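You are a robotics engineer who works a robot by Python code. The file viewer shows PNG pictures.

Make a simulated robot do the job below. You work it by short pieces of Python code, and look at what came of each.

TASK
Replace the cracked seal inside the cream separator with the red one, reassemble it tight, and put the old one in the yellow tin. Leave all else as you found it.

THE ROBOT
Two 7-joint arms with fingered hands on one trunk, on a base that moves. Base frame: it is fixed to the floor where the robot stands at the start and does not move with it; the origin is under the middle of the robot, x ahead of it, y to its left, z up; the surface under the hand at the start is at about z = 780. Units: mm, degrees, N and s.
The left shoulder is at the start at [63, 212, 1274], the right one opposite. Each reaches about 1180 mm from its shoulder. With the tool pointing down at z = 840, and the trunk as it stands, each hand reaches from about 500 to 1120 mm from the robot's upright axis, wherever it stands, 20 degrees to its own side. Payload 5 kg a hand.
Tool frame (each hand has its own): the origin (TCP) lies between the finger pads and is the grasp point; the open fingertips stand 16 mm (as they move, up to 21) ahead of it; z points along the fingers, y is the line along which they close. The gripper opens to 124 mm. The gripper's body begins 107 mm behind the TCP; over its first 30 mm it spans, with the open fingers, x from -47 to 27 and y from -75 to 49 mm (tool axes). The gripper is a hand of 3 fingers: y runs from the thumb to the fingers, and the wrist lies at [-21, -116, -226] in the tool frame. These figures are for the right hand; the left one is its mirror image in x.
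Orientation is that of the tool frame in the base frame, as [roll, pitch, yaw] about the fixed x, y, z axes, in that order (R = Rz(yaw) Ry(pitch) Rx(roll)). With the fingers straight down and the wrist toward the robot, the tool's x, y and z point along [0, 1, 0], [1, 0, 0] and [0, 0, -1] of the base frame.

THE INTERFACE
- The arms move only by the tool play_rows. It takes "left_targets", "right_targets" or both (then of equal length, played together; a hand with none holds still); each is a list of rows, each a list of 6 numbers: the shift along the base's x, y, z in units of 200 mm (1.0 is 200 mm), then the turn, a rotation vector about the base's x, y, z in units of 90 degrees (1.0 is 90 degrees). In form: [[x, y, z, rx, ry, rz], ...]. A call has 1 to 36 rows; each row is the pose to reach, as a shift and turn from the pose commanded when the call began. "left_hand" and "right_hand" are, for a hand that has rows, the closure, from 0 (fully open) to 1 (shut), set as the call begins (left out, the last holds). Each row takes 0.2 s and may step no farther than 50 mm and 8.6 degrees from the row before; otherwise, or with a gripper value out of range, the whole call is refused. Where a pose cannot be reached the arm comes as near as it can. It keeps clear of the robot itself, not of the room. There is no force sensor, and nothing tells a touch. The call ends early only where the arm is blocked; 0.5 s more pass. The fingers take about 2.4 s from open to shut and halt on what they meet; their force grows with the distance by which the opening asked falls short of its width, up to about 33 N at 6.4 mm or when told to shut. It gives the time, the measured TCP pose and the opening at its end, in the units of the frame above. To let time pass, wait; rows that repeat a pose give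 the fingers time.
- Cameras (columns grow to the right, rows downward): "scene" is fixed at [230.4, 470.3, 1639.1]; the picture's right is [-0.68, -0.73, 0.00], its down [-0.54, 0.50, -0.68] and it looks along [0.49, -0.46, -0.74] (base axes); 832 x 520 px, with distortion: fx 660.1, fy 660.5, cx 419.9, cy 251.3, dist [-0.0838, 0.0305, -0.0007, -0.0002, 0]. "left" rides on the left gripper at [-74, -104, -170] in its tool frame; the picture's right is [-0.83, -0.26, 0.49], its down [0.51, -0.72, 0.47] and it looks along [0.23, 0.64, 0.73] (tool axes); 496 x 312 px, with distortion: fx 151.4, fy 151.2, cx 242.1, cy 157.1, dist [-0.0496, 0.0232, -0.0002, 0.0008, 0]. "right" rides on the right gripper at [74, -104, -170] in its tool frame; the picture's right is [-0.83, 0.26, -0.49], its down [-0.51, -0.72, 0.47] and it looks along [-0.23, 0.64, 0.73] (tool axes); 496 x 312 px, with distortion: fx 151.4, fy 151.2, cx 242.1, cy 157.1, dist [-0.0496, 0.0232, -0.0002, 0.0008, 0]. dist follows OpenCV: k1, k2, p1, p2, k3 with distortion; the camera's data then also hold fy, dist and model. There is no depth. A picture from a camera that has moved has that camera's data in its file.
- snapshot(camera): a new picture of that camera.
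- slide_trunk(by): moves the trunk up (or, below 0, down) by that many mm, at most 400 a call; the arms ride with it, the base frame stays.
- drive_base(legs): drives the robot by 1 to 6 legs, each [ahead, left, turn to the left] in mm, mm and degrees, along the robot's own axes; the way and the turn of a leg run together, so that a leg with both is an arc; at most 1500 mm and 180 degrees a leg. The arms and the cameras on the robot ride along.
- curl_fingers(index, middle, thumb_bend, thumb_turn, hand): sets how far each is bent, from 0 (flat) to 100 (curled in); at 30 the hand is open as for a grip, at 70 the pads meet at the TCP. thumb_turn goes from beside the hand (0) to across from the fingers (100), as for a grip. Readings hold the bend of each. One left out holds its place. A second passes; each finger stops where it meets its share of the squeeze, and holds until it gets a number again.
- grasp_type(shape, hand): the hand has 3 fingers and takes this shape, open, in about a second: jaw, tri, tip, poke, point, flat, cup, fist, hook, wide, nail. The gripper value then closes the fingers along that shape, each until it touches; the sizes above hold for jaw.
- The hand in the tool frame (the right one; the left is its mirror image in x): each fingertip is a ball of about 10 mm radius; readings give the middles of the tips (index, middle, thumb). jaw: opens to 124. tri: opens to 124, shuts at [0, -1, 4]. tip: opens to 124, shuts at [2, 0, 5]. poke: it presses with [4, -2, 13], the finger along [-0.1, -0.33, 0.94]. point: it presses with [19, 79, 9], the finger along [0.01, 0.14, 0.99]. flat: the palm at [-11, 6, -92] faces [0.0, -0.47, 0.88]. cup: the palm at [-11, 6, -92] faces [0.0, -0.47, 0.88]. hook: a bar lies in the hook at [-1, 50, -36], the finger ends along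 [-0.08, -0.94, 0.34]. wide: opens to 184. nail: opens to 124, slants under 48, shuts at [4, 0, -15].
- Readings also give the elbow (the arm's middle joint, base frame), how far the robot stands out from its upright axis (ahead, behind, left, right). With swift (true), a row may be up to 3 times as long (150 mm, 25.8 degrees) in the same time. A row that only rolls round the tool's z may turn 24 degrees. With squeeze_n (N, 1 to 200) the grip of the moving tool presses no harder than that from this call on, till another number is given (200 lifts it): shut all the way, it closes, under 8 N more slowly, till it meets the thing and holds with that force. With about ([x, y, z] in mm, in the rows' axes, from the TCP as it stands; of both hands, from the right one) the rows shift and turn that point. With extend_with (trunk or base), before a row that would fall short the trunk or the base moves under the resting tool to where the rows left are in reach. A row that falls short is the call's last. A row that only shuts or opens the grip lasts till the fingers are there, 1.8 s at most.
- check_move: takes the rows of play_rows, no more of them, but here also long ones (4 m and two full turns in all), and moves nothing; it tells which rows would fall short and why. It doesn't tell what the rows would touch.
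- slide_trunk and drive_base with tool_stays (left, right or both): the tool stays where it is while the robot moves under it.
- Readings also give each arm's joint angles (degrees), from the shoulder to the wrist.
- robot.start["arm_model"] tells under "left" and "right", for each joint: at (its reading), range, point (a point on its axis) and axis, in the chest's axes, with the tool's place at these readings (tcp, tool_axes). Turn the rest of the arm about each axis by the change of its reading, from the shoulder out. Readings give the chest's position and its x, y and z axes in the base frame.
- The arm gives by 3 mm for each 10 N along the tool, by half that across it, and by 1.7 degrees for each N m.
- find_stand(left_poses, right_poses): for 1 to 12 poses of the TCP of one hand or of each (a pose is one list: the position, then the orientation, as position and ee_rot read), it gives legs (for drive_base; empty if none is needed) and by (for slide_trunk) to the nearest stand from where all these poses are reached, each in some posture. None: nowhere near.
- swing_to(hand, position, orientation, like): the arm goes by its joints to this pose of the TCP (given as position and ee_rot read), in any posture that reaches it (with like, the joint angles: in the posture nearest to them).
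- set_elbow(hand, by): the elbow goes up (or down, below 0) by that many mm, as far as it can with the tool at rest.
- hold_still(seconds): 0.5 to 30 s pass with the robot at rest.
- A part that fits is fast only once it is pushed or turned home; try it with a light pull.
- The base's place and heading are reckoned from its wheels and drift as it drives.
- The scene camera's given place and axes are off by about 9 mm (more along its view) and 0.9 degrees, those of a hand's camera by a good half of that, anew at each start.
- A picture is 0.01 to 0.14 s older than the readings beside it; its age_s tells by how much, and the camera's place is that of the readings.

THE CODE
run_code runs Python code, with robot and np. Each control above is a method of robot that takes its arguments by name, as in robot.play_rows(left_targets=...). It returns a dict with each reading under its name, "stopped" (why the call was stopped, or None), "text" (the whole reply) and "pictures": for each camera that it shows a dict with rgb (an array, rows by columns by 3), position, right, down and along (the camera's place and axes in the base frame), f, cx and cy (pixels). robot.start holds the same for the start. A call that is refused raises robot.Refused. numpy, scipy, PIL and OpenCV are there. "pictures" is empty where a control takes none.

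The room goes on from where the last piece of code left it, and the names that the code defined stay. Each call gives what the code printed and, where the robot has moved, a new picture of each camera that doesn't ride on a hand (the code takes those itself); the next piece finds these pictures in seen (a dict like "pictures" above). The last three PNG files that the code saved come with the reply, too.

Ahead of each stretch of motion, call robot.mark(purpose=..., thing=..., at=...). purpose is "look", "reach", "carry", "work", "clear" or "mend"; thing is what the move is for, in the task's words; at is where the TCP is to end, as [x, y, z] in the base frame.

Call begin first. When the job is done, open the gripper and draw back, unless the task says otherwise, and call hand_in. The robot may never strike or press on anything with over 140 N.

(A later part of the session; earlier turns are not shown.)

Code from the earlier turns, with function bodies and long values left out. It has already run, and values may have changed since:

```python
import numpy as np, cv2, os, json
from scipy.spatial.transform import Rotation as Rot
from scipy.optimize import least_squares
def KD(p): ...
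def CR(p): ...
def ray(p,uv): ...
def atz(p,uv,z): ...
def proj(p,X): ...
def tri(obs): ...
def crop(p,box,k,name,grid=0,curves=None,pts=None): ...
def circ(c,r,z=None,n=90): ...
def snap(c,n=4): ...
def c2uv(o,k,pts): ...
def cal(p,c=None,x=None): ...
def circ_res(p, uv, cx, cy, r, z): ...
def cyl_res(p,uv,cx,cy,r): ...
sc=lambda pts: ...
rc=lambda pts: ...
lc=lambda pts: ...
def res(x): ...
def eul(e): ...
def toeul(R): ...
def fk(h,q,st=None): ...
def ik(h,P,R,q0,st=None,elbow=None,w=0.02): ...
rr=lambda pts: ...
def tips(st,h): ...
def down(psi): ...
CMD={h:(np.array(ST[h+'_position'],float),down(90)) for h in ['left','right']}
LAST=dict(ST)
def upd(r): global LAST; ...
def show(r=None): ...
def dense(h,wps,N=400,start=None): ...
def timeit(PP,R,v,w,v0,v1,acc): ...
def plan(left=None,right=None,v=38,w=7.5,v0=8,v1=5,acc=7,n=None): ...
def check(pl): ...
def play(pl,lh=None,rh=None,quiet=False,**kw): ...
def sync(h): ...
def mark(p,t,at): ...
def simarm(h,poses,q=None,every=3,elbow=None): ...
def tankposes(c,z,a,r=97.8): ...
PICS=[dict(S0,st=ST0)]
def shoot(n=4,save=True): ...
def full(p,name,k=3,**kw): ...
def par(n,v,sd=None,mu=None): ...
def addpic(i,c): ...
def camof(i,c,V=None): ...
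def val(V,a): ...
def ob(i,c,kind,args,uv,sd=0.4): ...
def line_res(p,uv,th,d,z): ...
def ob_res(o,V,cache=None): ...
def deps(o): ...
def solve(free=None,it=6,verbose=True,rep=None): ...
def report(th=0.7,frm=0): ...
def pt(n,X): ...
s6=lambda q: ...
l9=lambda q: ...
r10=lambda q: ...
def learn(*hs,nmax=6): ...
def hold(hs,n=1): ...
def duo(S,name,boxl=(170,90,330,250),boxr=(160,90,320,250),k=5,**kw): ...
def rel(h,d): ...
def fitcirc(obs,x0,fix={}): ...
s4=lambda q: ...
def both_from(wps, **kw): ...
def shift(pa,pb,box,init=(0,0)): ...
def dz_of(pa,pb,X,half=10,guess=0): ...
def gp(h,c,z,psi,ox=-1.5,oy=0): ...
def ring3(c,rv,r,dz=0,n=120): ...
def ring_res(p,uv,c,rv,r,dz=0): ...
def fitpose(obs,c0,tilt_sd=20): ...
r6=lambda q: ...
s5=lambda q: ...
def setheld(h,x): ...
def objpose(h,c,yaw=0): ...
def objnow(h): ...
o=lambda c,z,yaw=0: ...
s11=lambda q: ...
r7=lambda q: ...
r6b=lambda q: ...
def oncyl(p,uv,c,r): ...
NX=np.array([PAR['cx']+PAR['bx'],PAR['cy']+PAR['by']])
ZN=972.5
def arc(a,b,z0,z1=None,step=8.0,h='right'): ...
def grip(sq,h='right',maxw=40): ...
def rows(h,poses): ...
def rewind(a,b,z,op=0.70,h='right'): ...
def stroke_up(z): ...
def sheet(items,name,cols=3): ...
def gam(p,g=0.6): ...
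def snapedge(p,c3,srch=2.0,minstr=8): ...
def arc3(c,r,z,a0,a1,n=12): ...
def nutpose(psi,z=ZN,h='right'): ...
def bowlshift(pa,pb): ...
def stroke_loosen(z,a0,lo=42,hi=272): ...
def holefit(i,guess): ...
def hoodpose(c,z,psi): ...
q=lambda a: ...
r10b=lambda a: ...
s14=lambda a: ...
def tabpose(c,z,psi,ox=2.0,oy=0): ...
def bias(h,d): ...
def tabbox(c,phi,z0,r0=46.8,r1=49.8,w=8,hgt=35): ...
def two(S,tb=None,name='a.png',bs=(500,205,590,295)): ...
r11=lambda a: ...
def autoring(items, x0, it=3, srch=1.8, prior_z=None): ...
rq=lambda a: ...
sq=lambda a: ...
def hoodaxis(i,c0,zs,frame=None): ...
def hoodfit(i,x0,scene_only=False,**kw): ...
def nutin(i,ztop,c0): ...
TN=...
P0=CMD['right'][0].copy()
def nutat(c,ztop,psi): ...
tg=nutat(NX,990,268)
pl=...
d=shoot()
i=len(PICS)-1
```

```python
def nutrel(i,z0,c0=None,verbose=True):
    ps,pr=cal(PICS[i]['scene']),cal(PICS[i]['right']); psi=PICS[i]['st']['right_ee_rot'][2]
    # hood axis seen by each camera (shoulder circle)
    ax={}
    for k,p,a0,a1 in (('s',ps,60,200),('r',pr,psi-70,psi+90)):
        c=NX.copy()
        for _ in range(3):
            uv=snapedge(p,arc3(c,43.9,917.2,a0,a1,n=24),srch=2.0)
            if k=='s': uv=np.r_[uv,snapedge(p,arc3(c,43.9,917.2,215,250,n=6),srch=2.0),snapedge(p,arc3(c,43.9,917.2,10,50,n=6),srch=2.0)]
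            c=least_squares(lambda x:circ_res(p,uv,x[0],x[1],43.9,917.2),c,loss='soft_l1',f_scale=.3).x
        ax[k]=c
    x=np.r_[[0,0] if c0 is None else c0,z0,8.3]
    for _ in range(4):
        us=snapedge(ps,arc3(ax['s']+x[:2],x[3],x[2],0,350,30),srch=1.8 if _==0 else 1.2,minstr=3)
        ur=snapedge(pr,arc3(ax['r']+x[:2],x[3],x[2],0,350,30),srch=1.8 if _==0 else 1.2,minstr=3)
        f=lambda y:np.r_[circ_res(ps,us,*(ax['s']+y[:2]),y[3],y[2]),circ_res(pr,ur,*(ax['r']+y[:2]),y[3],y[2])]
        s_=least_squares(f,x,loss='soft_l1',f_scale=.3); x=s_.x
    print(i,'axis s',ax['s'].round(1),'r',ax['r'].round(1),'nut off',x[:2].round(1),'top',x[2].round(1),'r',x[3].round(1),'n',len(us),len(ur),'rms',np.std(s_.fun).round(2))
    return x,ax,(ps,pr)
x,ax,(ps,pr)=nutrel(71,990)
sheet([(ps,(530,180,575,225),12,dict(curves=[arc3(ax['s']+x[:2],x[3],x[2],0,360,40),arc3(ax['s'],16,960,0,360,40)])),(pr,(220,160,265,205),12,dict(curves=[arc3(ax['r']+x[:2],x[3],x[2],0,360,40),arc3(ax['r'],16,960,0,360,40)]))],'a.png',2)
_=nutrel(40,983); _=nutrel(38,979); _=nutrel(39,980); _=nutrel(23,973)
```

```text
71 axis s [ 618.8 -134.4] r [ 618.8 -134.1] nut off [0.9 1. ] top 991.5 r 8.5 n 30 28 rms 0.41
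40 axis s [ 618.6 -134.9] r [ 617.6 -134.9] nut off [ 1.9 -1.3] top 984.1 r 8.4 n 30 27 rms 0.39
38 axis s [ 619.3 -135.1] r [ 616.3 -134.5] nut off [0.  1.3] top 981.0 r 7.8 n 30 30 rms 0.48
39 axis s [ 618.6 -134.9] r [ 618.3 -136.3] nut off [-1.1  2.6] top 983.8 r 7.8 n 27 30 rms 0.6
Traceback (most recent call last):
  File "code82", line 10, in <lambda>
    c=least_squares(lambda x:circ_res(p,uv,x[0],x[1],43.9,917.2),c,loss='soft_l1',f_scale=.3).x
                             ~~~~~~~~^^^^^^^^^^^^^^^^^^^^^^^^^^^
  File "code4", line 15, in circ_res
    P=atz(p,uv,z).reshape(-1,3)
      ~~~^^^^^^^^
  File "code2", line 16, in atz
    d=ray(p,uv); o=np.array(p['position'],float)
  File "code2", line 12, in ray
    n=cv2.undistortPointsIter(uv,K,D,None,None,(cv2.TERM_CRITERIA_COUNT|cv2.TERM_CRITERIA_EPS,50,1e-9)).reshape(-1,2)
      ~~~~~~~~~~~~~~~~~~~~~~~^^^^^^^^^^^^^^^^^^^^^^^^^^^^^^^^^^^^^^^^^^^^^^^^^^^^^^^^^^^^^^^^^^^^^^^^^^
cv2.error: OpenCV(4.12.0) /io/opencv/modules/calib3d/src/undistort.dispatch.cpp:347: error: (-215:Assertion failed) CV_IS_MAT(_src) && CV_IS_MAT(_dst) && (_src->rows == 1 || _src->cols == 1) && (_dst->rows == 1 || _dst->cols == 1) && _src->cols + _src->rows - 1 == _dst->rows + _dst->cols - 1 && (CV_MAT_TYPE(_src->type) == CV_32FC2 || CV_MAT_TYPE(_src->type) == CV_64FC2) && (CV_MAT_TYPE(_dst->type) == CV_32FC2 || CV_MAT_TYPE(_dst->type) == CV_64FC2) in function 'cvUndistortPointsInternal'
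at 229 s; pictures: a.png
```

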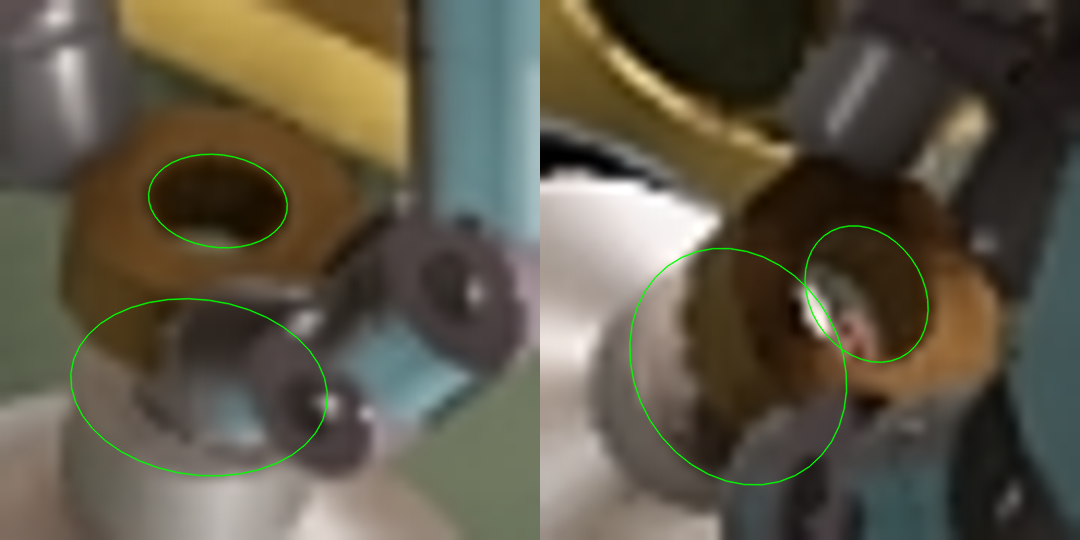

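```python
tg=rel('right',[-0.6,-0.7,-12.5])
mark('carry','nut',tg[0])
pl=plan(right=[rel('right',[-0.6,-0.7,-4]),tg],v=4,v0=3,v1=1.5,acc=2)
play(pl,squeeze_n=25)
d=shoot(); i=len(PICS)-1
x,ax,(ps,pr)=nutrel(i,980.5)
print('in hand shift',shift(PICS[71]['right'],d['right'],(236,174,258,192)))
print('scene dz',dz_of(PICS[71]['scene'],d['scene'],np.r_[NX,991.5],6,-11))
sheet([(PICS[38]['scene'],(525,180,575,235),10,{}),(d['scene'],(525,180,575,235),10,{})],'a.png',2)
sheet([(PICS[38]['right'],(210,150,280,215),8,{}),(PICS[71]['right'],(210,150,280,215),8,{}),(d['right'],(210,150,280,215),8,{})],'b.png',3)
```

```text
t 229.7 stopped None trunk [-465.0, 98.0]
  left [419.8, 209.7, 942.2] [-179.9, 0.0, -0.1] cmd [419.8 209.2 940.1] open 49.7 jaw elbow [138.9, 616.7, 1026.8] 
     q [33.7, 59.1, -13.6, 136.4, 90.3, -81.5, -39.1] tips [[-8.5, 33.5, 5.3], [15.7, 33.7, 5.2], [-0.5, -36.2, 3.5]]
  right [616.3, -135.6, 980.9] [-180.0, -0.1, -92.3] cmd [ 617.3 -134.7  978.8] open 24.5 wide elbow [475.1, -451.3, 1345.9] 
     q [-53.7, 146.5, 64.4, 94.1, 130.4, -91.8, -126.1] tips [[8.5, 23.5, 4.8], [-15.7, 17.2, 4.1], [0.0, -26.1, 2.5]]
pics # 72
72 axis s [ 618.4 -135.8] r [ 616.5 -135.3] nut off [-1.1 -0.5] top 980.6 r 8.1 n 30 30 rms 0.52
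in hand shift (array([ 1.25716037, -0.88110544]), np.float32(0.68321633))
scene dz (-10.2, array([1.51, 5.48]), np.float32(0.964))
at 230 s; pictures: scene, a.png, b.png
```

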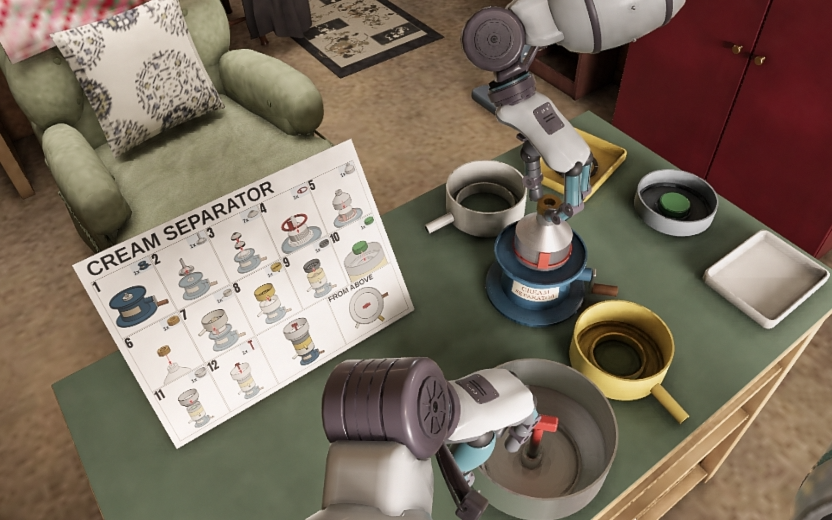

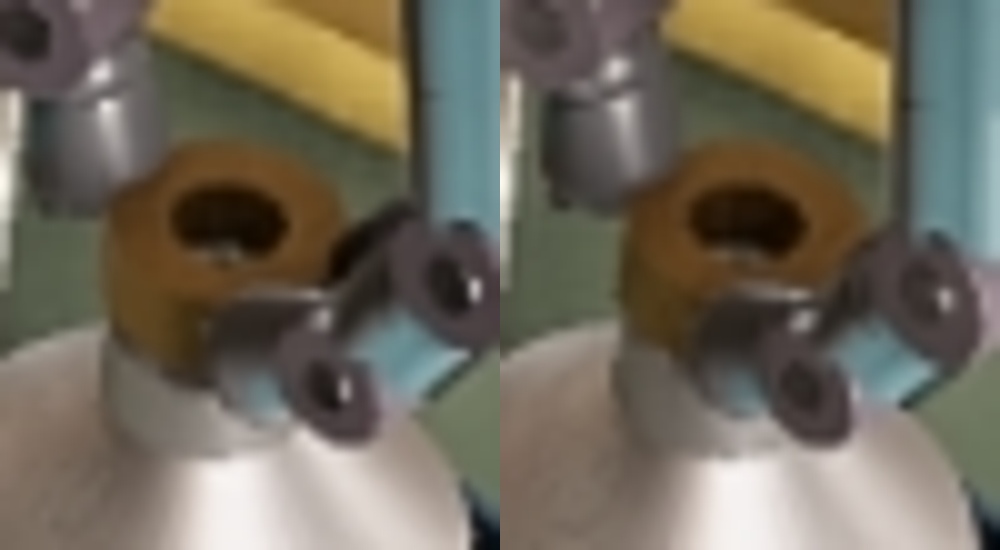

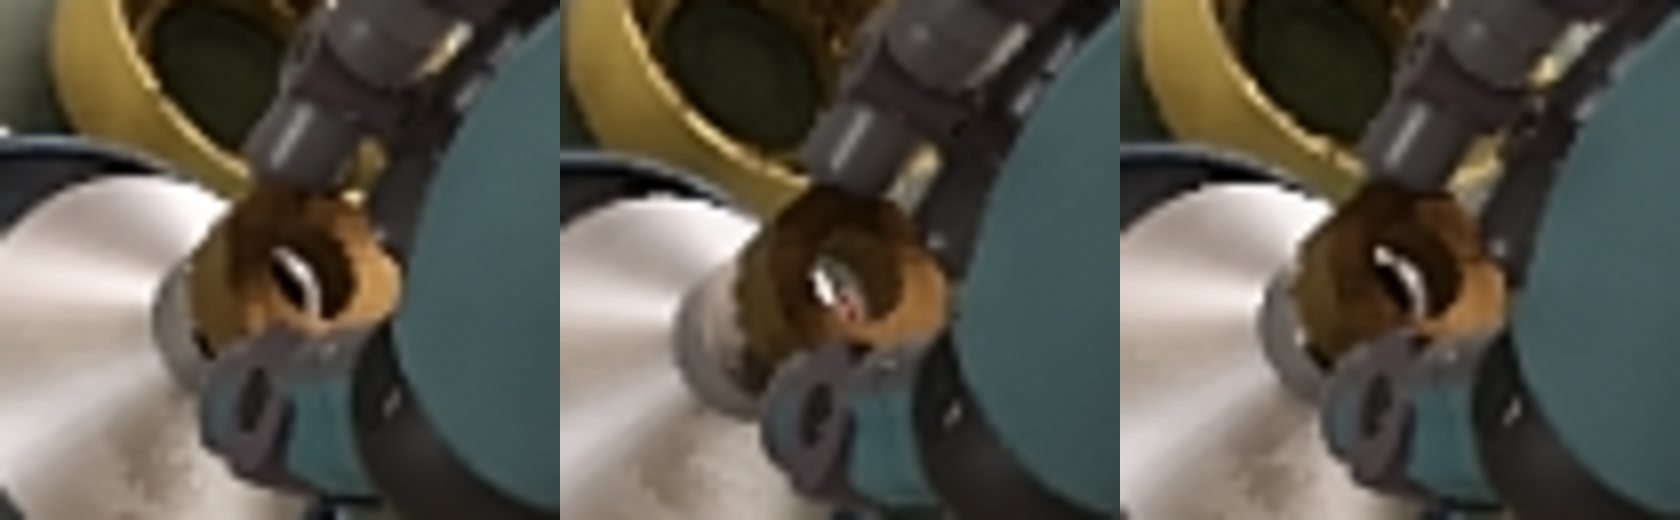

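```python
NC=np.array([618.4,-135.1]); NO=[0.5,-0.2]
def nutpose(psi,z=ZN,h='right'): return gp(h,NC,z,psi,ox=NO[0],oy=NO[1])
print(nutpose(268,978.8)[0],CMD['right'][0])
pl=arc(268,45,978.8,977.2)
pl['right']=[nutpose(268,978.8)]+pl['right']
mark('work','nut',pl['right'][-1][0])
ok=check(pl)
if ok:
    play(pl)
    d=shoot(); i=len(PICS)-1
    holefit(i,979.5)
    x,ax,(ps,pr)=nutrel(i,979.5)
    sheet([(PICS[39]['scene'],(520,175,580,265),7,{}),(PICS[72]['scene'],(520,175,580,265),7,{}),(d['scene'],(520,175,580,265),7,{})],'a.png',3)
    sheet([(PICS[39]['right'],(210,150,280,215),8,{}),(PICS[72]['right'],(210,150,280,215),8,{}),(d['right'],(210,150,280,215),8,{})],'b.png',3)
```

```text
[ 618.21757158 -134.59332469  978.8       ] [ 617.29596346 -134.73662064  978.79595611]
31 rows: every row is in reach
t 236.6 stopped None trunk [-465.0, 98.0]
  left [419.7, 209.9, 942.5] [-179.9, -0.1, -0.2] cmd [419.8 209.2 940.1] open 49.7 jaw elbow [138.6, 615.8, 1028.1] 
     q [33.9, 59.2, -13.5, 136.5, 90.4, -81.6, -39.0] tips [[-8.5, 33.5, 5.3], [15.7, 33.7, 5.2], [-0.5, -36.2, 3.5]]
  right [618.2, -135.1, 979.3] [179.9, -0.3, 45.1] cmd [ 618.2 -135.6  977.2] open 24.8 wide elbow [452.4, -469.4, 1382.8] 
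     q [-47.3, 143.8, 59.7, 126.0, 63.7, -91.8, 136.1] tips [[8.5, 23.5, 4.8], [-15.5, 16.9, 3.9], [0.8, -25.9, 3.3]]
pics # 73
73 axis [ 619.8 -134.4] n 24 rms 0.13 nut top 977.4 bore r 8.6 n 30 rms 1.22
73 axis s [ 619.8 -134.3] r [ 619.8 -134.4] nut off [1.3 0.8] top 978.2 r 8.2 n 26 30 rms 0.59
at 237 s; pictures: scene, a.png, b.png
```

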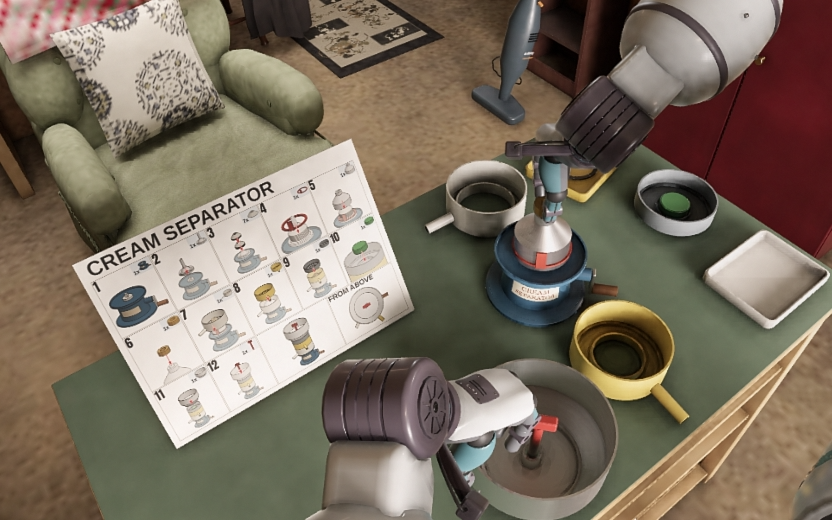

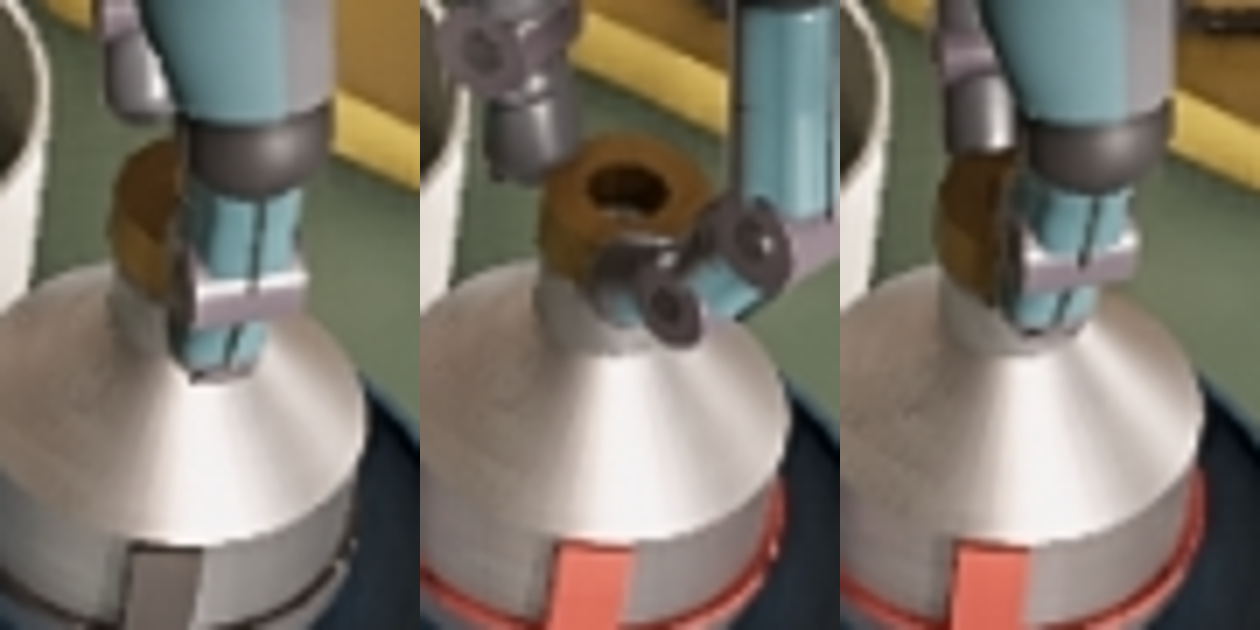

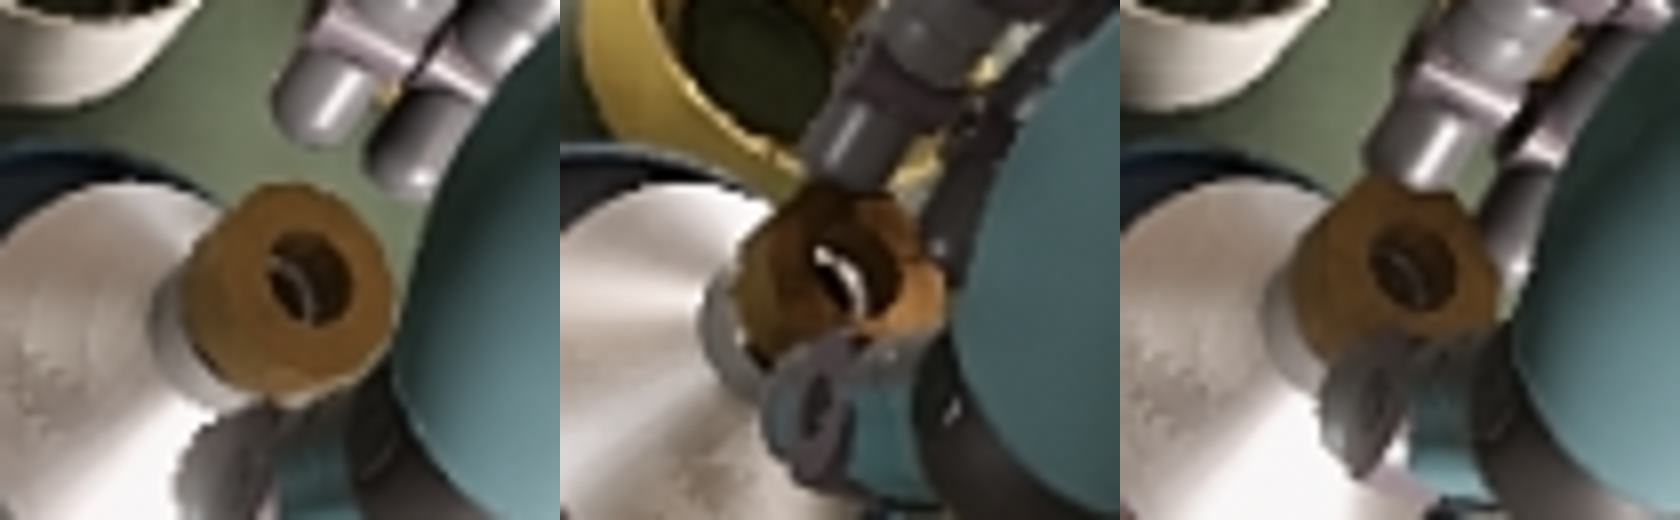

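```python
NC=np.array([618.2,-135.4]); NO=[0.0,0.2]
mark('reach','nut',nutpose(270,977.8)[0])
rewind(45,270,977.8); show()
d=shoot(); i=len(PICS)-1
holefit(i,979); x,ax,(ps,pr)=nutrel(i,979)
print('scene dz vs seated',dz_of(PICS[23]['scene'],d['scene'],np.r_[NX,972.8],6,6))
for j in range(22,40):
    st=PICS[j]['st']; print(j,np.round(st['right_position'],1),round(st['right_ee_rot'][2]%360),st['right_opening'],end=' | ')
sheet([(PICS[23]['scene'],(520,175,580,265),7,{}),(PICS[72]['scene'],(520,175,580,265),7,{}),(d['scene'],(520,175,580,265),7,{})],'a.png',3)
```

```text
t 242.3 stopped None trunk [-465.0, 98.0]
  left [419.9, 209.6, 942.1] [-179.8, -0.1, -0.2] cmd [419.8 209.2 940.1] open 49.7 jaw elbow [140.3, 617.3, 1030.1] 
     q [33.7, 59.1, -13.7, 136.3, 90.2, -81.5, -39.2] tips [[-8.5, 33.5, 5.3], [15.7, 33.7, 5.2], [-0.5, -36.2, 3.5]]
  right [619.1, -135.9, 978.4] [-179.9, 0.3, -89.8] cmd [ 618.4 -135.4  977.8] open 52.9 wide elbow [476.9, -446.9, 1336.3] 
     q [-55.6, 146.2, 66.7, 94.0, 128.3, -93.5, -127.0] tips [[8.7, 37.4, 4.8], [-14.6, 36.8, 5.3], [0.2, -39.0, 4.1]]
pics # 74
74 axis [ 617.3 -134.6] n 24 rms 0.13 nut top 979.2 bore r 8.4 n 30 rms 0.56
74 axis s [ 618.4 -134.9] r [ 617.2 -134.7] nut off [-0.1  0.5] top 978.9 r 8.3 n 30 30 rms 0.35
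scene dz vs seated (4.6, array([ 0.15, -2.29]), np.float32(0.948))
22 [ 807.  -211.5  839.3] 130 142.1 | 23 [ 806.7 -211.3  832. ] 130 141.8 | 24 [ 619.1 -132.   972.9] 50 62.7 | 25 [ 620.2 -132.8  972.4] 50 25.2 | 26 [ 619.  -132.   972.4] 95 24.3 | 27 [ 619.6 -137.5  974.3] 265 24.0 | 28 [ 620.  -133.4  976.5] 50 54.0 | 29 [ 619.8 -133.4  976.3] 50 26.9 | 30 [ 619.1 -137.9  976.6] 265 24.4 | 31 [ 619.2 -138.6  977.6] 265 24.3 | 32 [ 618.  -139.7  977.9] 265 27.1 | 33 [ 618.8 -136.7  981.9] 265 27.1 | 34 [ 618.3 -136.   977.2] 50 55.0 | 35 [ 618.2 -136.2  976.9] 50 28.9 | 36 [ 619.8 -136.1  979. ] 265 26.6 | 37 [ 618.1 -135.3  978.2] 42 54.8 | 38 [ 619.5 -135.5  979.9] 272 25.6 | 39 [ 619.4 -137.7  980. ] 45 56.1 |
at 242 s; pictures: scene, a.png
```

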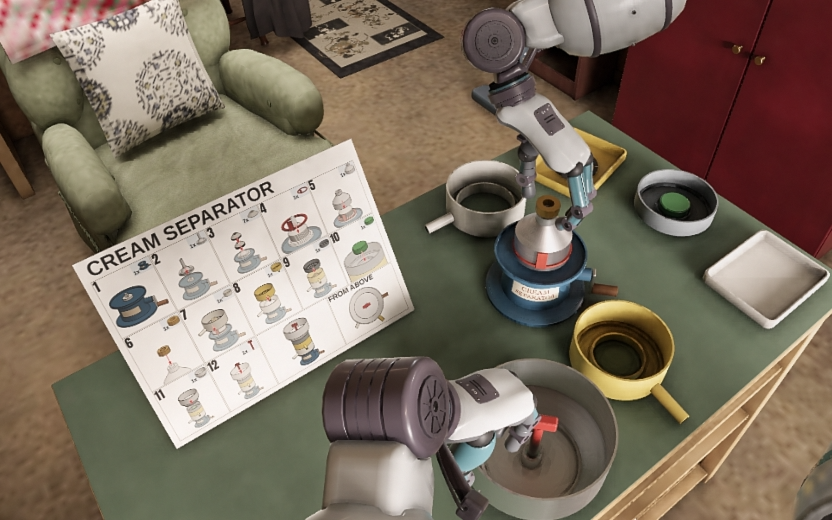

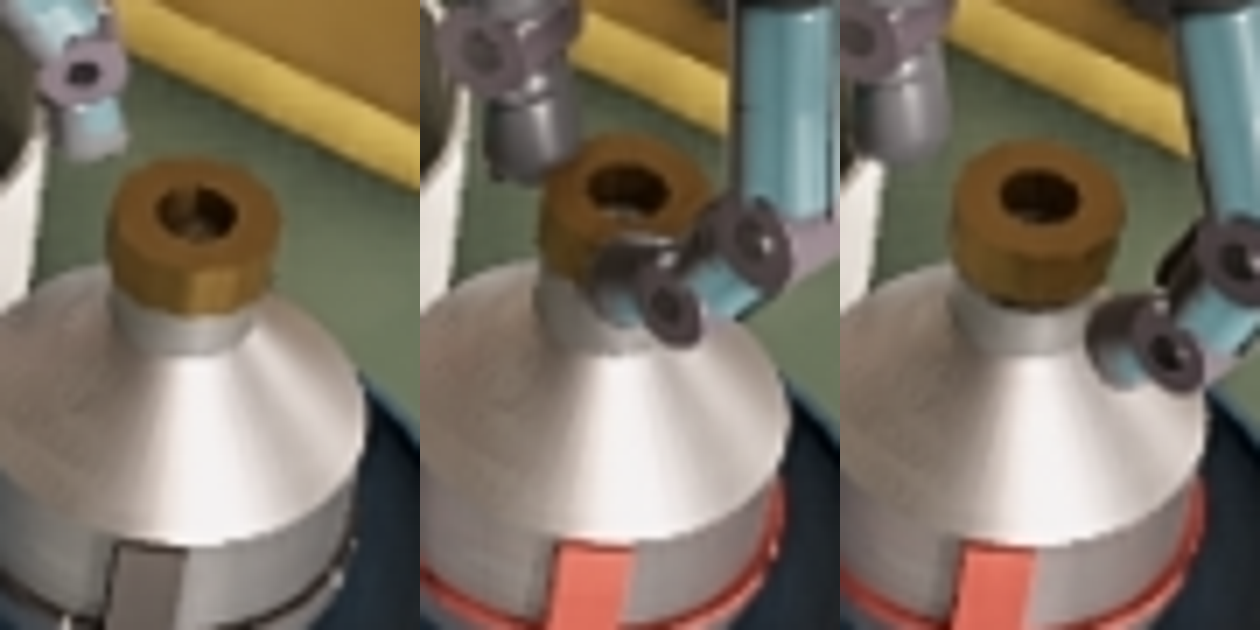

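```python
def stroke(z0,a=270,b=45,sq=25):
    mark('work','nut',nutpose(b,z0-1.4)[0])
    grip(sq)
    pl=arc(a,b,z0,z0-2.2*(a-b)/360-0.2)
    r=play(pl,quiet=True)
    print('end of stroke',np.round(LAST['right_position'],1),np.round(LAST['right_ee_rot'],1),LAST['right_opening'],LAST['right_fingertips'],r['stopped'])
    return r
def back(z,a=45,b=270):
    mark('reach','nut',nutpose(b,z)[0])
    rewind(a,b,z)
    d=shoot(); i=len(PICS)-1
    holefit(i,z+1); x,ax,_=nutrel(i,z+1)
    print('scene dz vs 74',dz_of(PICS[74]['scene'],d['scene'],np.r_[NX,979],6,z+1-979),'bowl',bowlshift(PICS[74],d))
    return x[2]
r=stroke(977.8); t2=back(976.4)
if not r['stopped'] and t2<978.4:
    r=stroke(976.4); t3=back(975.0)
sheet([(PICS[j]['scene'],(520,175,580,275),6,{}) for j in (23,74,-2,-1)],'a.png',4)
```

```text
gripped 25.3 [[9.1, 21.7, 4.7], [-15.7, 19.4, 4.9], [-0.7, -27.4, 4.4]]
end of stroke [ 620.5 -135.6  976.7] [-1.798e+02  1.000e-01  4.480e+01] 23.8 [[6.9, 20.7, 4.8], [-14.9, 19.2, 4.2], [0.2, -25.7, 2.8]] None
pics # 75
75 axis [ 616.9 -135.4] n 24 rms 0.14 nut top 977.8 bore r 8.4 n 30 rms 0.21
75 axis s [ 618.7 -135.1] r [ 616.9 -135.4] nut off [-0.2  0.3] top 977.4 r 8.3 n 30 30 rms 0.15
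scene dz vs 74 (-1.2, array([-0.22,  0.59]), np.float32(0.997)) bowl [array([-1.67, -0.19]), array([-1.27, -0.02]), array([-0.04, -0.1 ])]
gripped 28.1 [[9.1, 24.2, 4.8], [-15.8, 21.0, 5.6], [0.6, -26.0, 3.6]]
end of stroke [ 618.  -135.3  975.3] [-180.    -0.2   45. ] 26.9 [[9.1, 24.2, 4.8], [-16.9, 20.1, 3.5], [-0.2, -25.1, 2.9]] None
pics # 76
76 axis [ 617.  -134.9] n 24 rms 0.13 nut top 976.4 bore r 8.5 n 30 rms 0.28
76 axis s [ 618.6 -135.2] r [ 617.  -134.9] nut off [-0.1  0.3] top 976.2 r 8.3 n 30 30 rms 0.19
scene dz vs 74 (-2.3, array([-0.3 ,  1.14]), np.float32(0.996)) bowl [array([-1.49, -0.18]), array([-0.92, -0.04]), array([-0.08, -0.07])]
at 270 s; pictures: scene, a.png
```

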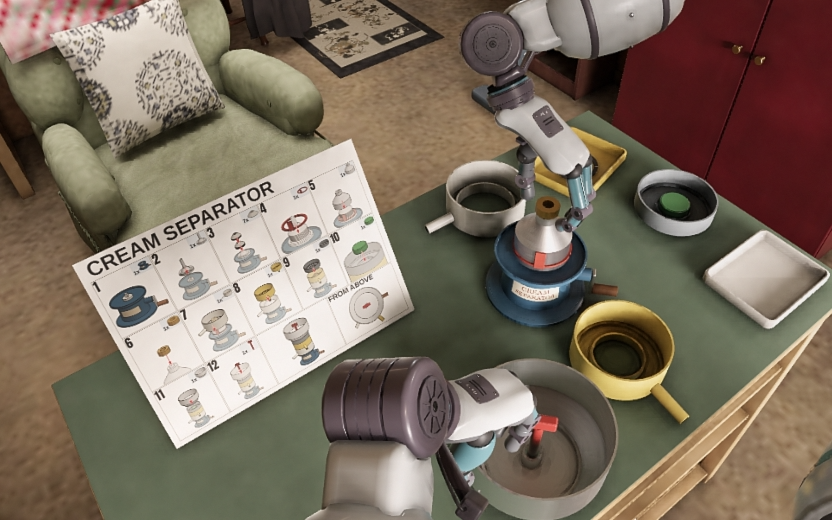

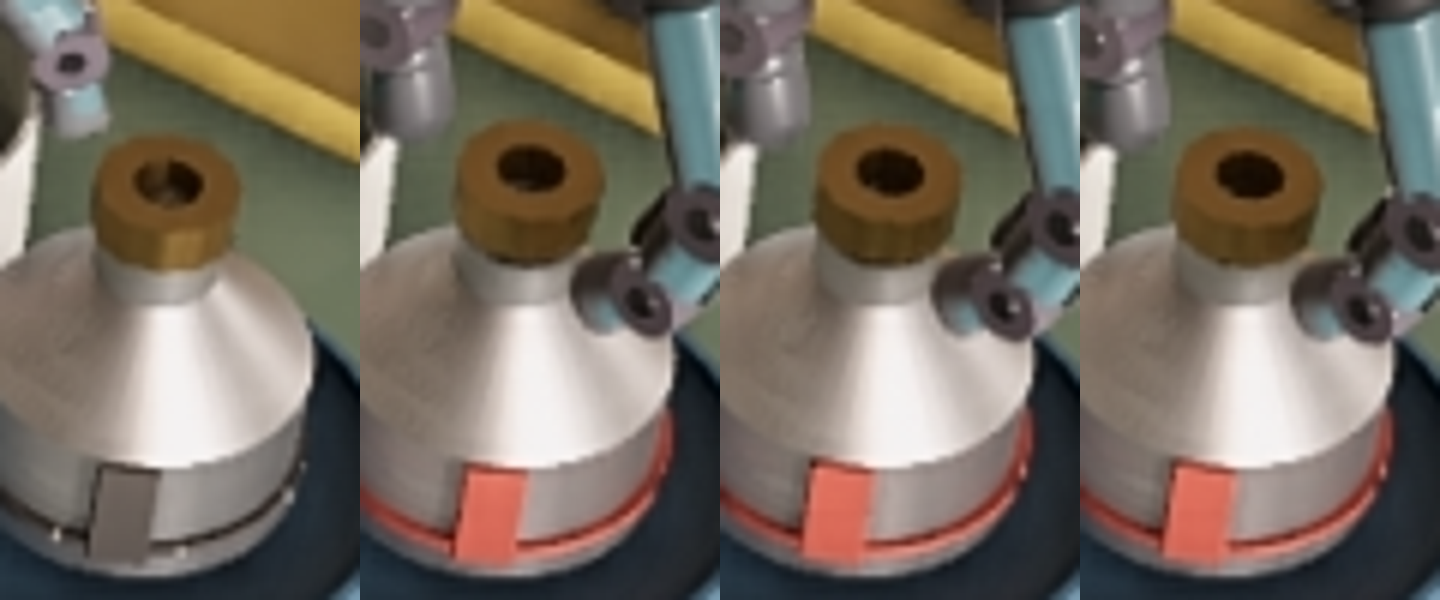

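```python
r=stroke(975.0); t4=back(973.6)
print('vs seated',dz_of(PICS[23]['scene'],PICS[-1]['scene'],np.r_[NX,972.8],6,1), shift(PICS[23]['scene'],PICS[-1]['scene'],(534,196,561,222)))
sheet([(PICS[j]['scene'],(525,185,575,235),9,{}) for j in (23,-2,-1)],'a.png',3)
```

```text
gripped 27.3 [[7.9, 22.8, 4.7], [-14.4, 20.2, 5.2], [0.6, -25.8, 3.0]]
end of stroke [ 618.6 -136.8  973.6] [-179.9    0.    45. ] 25.7 [[9.2, 21.7, 4.8], [-15.3, 20.0, 4.5], [1.5, -25.1, 3.1]] None
pics # 77
77 axis [ 616.2 -134.8] n 24 rms 0.11 nut top 975.1 bore r 8.4 n 30 rms 0.38
77 axis s [ 618.7 -135.1] r [ 616.2 -134.8] nut off [-0.1  0.3] top 974.8 r 8.3 n 30 30 rms 0.25
scene dz vs 74 (-3.7, array([-0.43,  1.8 ]), np.float32(0.996)) bowl [array([-1.69, -0.19]), array([-1.28, -0.02]), array([-0.09, -0.08])]
vs seated (0.9, array([-0.22, -0.5 ]), np.float32(0.935)) (array([ 0.06200443, -0.37275589]), np.float32(0.77343506))
at 285 s; pictures: scene, a.png
```

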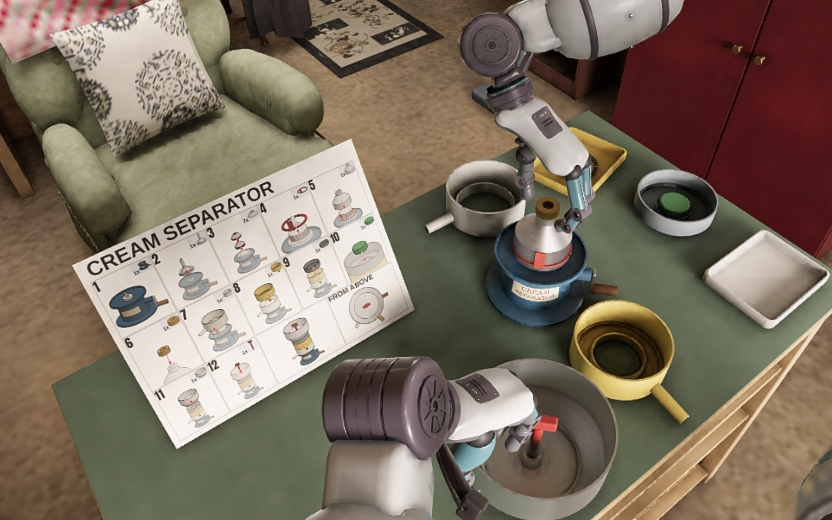

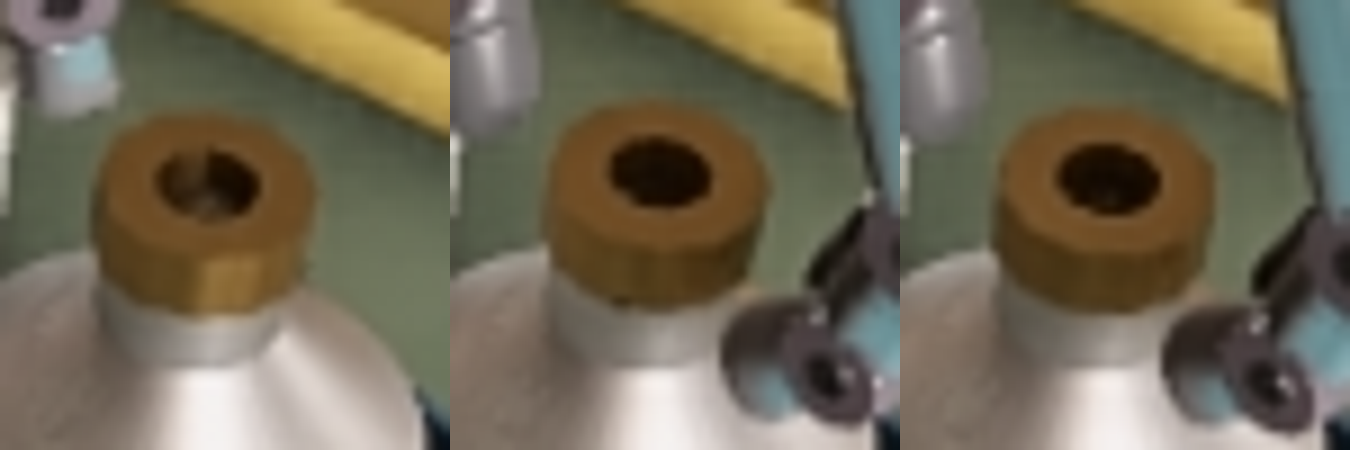

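```python
def lag():
    y=LAST['right_ee_rot'][2]; c=Rot.from_matrix(CMD['right'][1]).as_euler('xyz',degrees=True)[2]
    return round((y-c+180)%360-180,2)
def part(a,b,z0,z1):
    r=play(arc(a,b,z0,z1),quiet=True)
    d=shoot()
    print(b,'lag',lag(),np.round(LAST['right_position'],1),LAST['right_opening'],LAST['right_fingertips'],r['stopped'],'bowl',bowlshift(PICS[77],d))
    return r
mark('work','nut',nutpose(45,972.2)[0])
grip(30); print('lag',lag())
d=shoot()
r=part(270,130,973.6,972.6)
if abs(lag())<0.7 and not r['stopped']:
    r=part(130,85,972.6,972.3)
n=len(PICS)-78
sheet([(PICS[j]['right'],(220,155,275,210),9,{}) for j in range(78,len(PICS))],'a.png',n)
sheet([(PICS[j]['scene'],(510,175,610,305),5,{}) for j in range(78,len(PICS))],'b.png',n)
```

```text
gripped 28.3 [[9.1, 23.6, 4.9], [-15.3, 19.9, 3.9], [0.4, -25.2, 4.3]]
lag -0.3
pics # 78
pics # 79
130 lag 0.0 [ 619.  -137.1  972. ] 24.1 [[7.7, 23.7, 4.9], [-15.1, 18.1, 3.7], [-0.6, -24.9, 2.9]] None bowl [array([0.17, 0.16]), array([0.19, 0.06]), array([0. , 0.1])]
pics # 80
85 lag -0.1 [ 618.8 -137.5  971.9] 24.1 [[7.7, 24.2, 4.9], [-15.1, 18.1, 3.7], [-0.6, -25.0, 3.4]] None bowl [array([-0.02,  0.03]), array([-0.03, -0.02]), array([-0.15, -0.08])]
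at 293 s; pictures: scene, a.png, b.png
```

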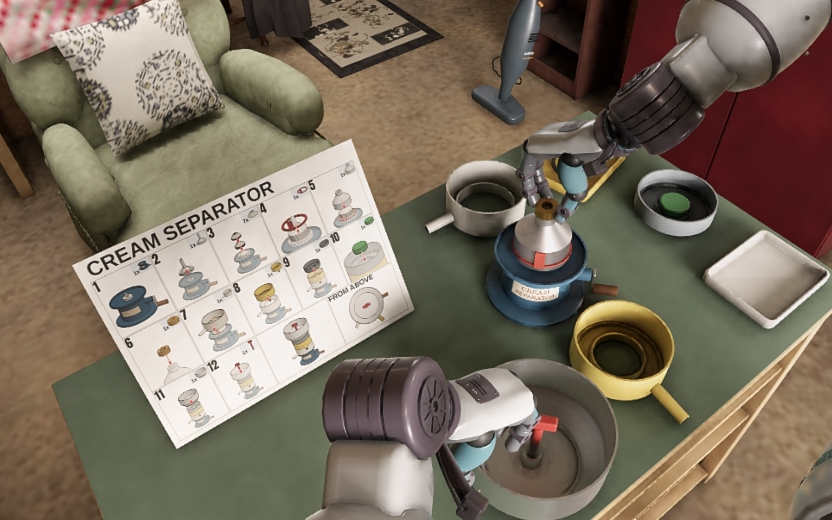

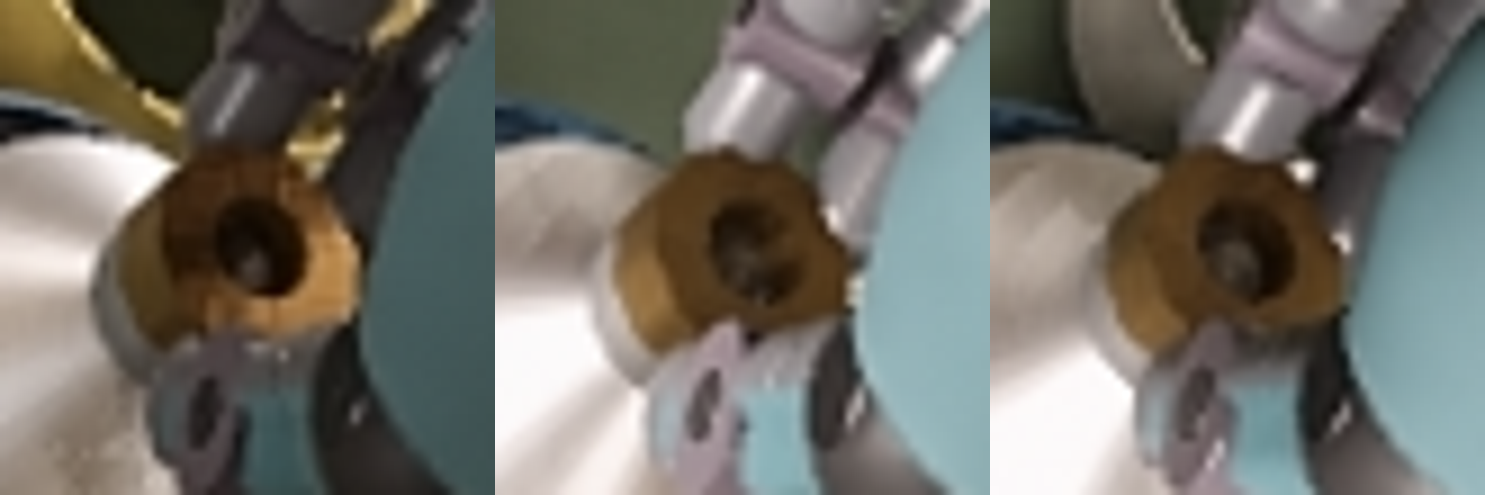

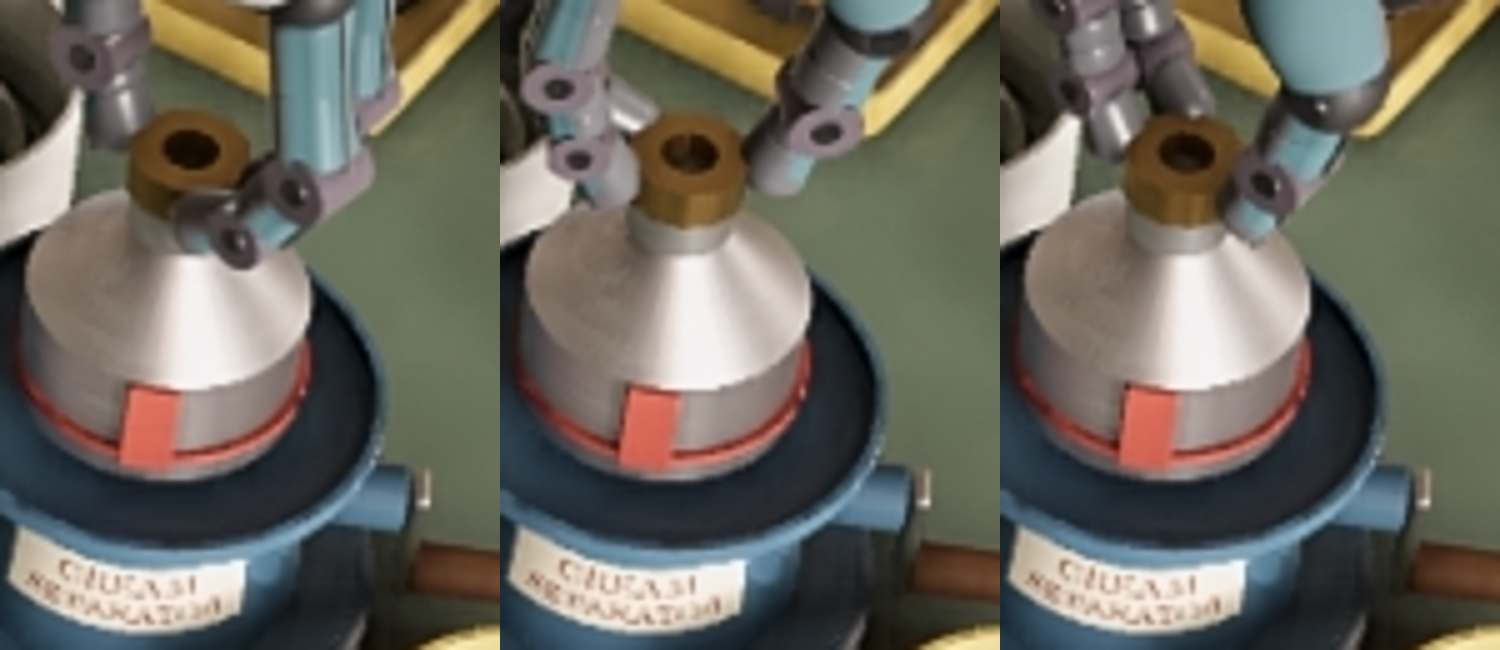

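```python
r=part(85,45,972.3,972.1)
print(np.round(LAST['right_ee_rot'],2))
sheet([(PICS[j]['right'],(220,155,275,210),9,{}) for j in range(79,len(PICS))],'a.png',3)
sheet([(PICS[j]['scene'],(510,175,610,305),5,{}) for j in (25,80,81)],'b.png',3)
for j in (24,25,26,27): print(j,PICS[j]['st']['right_ee_rot'],PICS[j]['st']['right_fingertips'])
```

```text
pics # 81
45 lag 0.2 [ 617.4 -135.6  972.1] 23.5 [[7.7, 24.2, 4.9], [-15.1, 18.1, 3.7], [-0.6, -25.0, 3.4]] None bowl [array([ 0.22, -0.09]), array([ 0.2 , -0.13]), array([-0.19, -0.17])]
[1.80e+02 1.00e-01 4.52e+01]
24 [179.8, 0.0, 49.9] [[8.3, 41.4, 5.5], [-14.8, 40.6, 4.3], [0.4, -42.5, 4.1]]
25 [179.8, 0.0, 49.9] [[8.8, 22.9, 5.1], [-15.6, 21.9, 4.6], [0.3, -23.8, 4.3]]
26 [179.8, 0.1, 95.0] [[10.5, 22.0, 5.4], [-14.9, 22.0, 4.7], [-1.3, -23.9, 2.8]]
27 [179.9, 0.1, -95.2] [[7.4, 22.2, 5.7], [-15.9, 21.1, 5.4], [-0.1, -23.8, 4.4]]
at 295 s; pictures: scene, a.png, b.png
```

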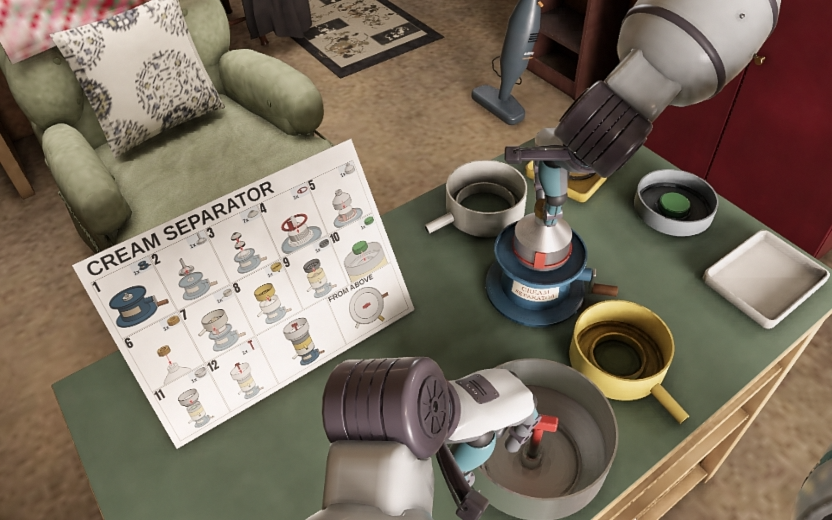

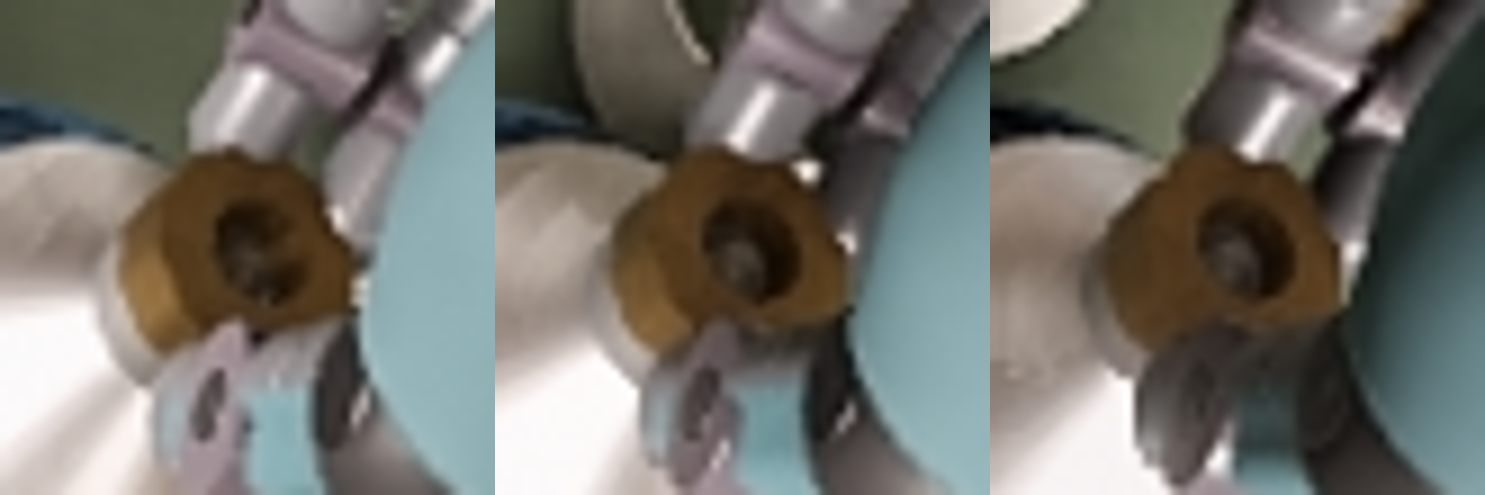

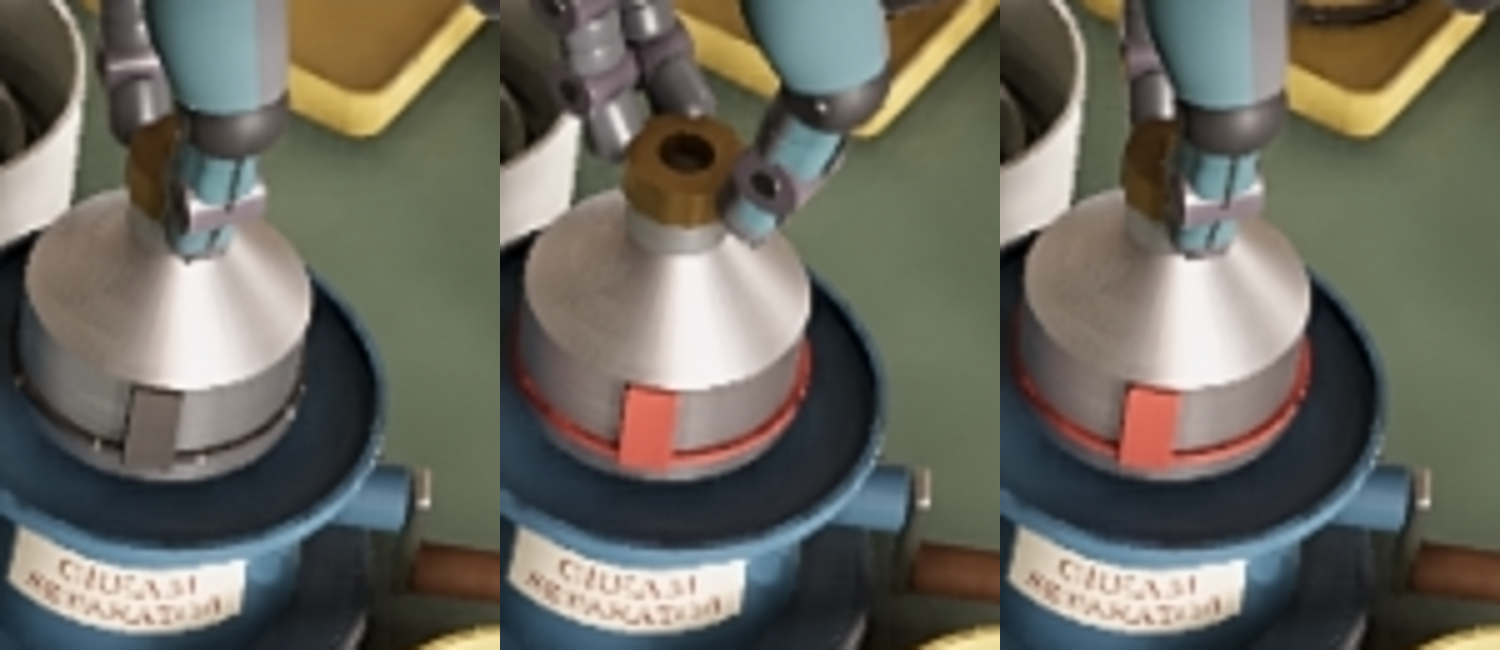

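```python
t5=back(972.4,45,220)
print('vs seated',dz_of(PICS[23]['scene'],PICS[-1]['scene'],np.r_[NX,972.8],6,0),'vs 77',dz_of(PICS[77]['scene'],PICS[-1]['scene'],np.r_[NX,974.8],6,-1))
holefit(24,973.6)
sheet([(PICS[j]['scene'],(525,185,575,235),9,{}) for j in (23,77,-1)],'a.png',3)
```

```text
pics # 82
82 axis [ 617.5 -135.6] n 24 rms 0.2 nut top 973.7 bore r 8.2 n 30 rms 0.24
82 axis s [ 618.6 -135.1] r [ 617.5 -135.6] nut off [-0.3  2.9] top 969.9 r 8.1 n 27 30 rms 0.56
scene dz vs 74 (-27.0, array([ 4.32, 14.36]), np.float32(0.406)) bowl [array([-1.21, -0.18]), array([-0.82, -0.07]), array([-0.05, -0.08])]
vs seated (-24.4, array([ 3.18, 12.74]), np.float32(0.446)) vs 77 (-23.5, array([ 4.49, 12.55]), np.float32(0.472))
24 axis [ 618.1 -136.5] n 24 rms 0.13 nut top 973.6 bore r 8.5 n 30 rms 0.1
at 300 s; pictures: scene, a.png
```

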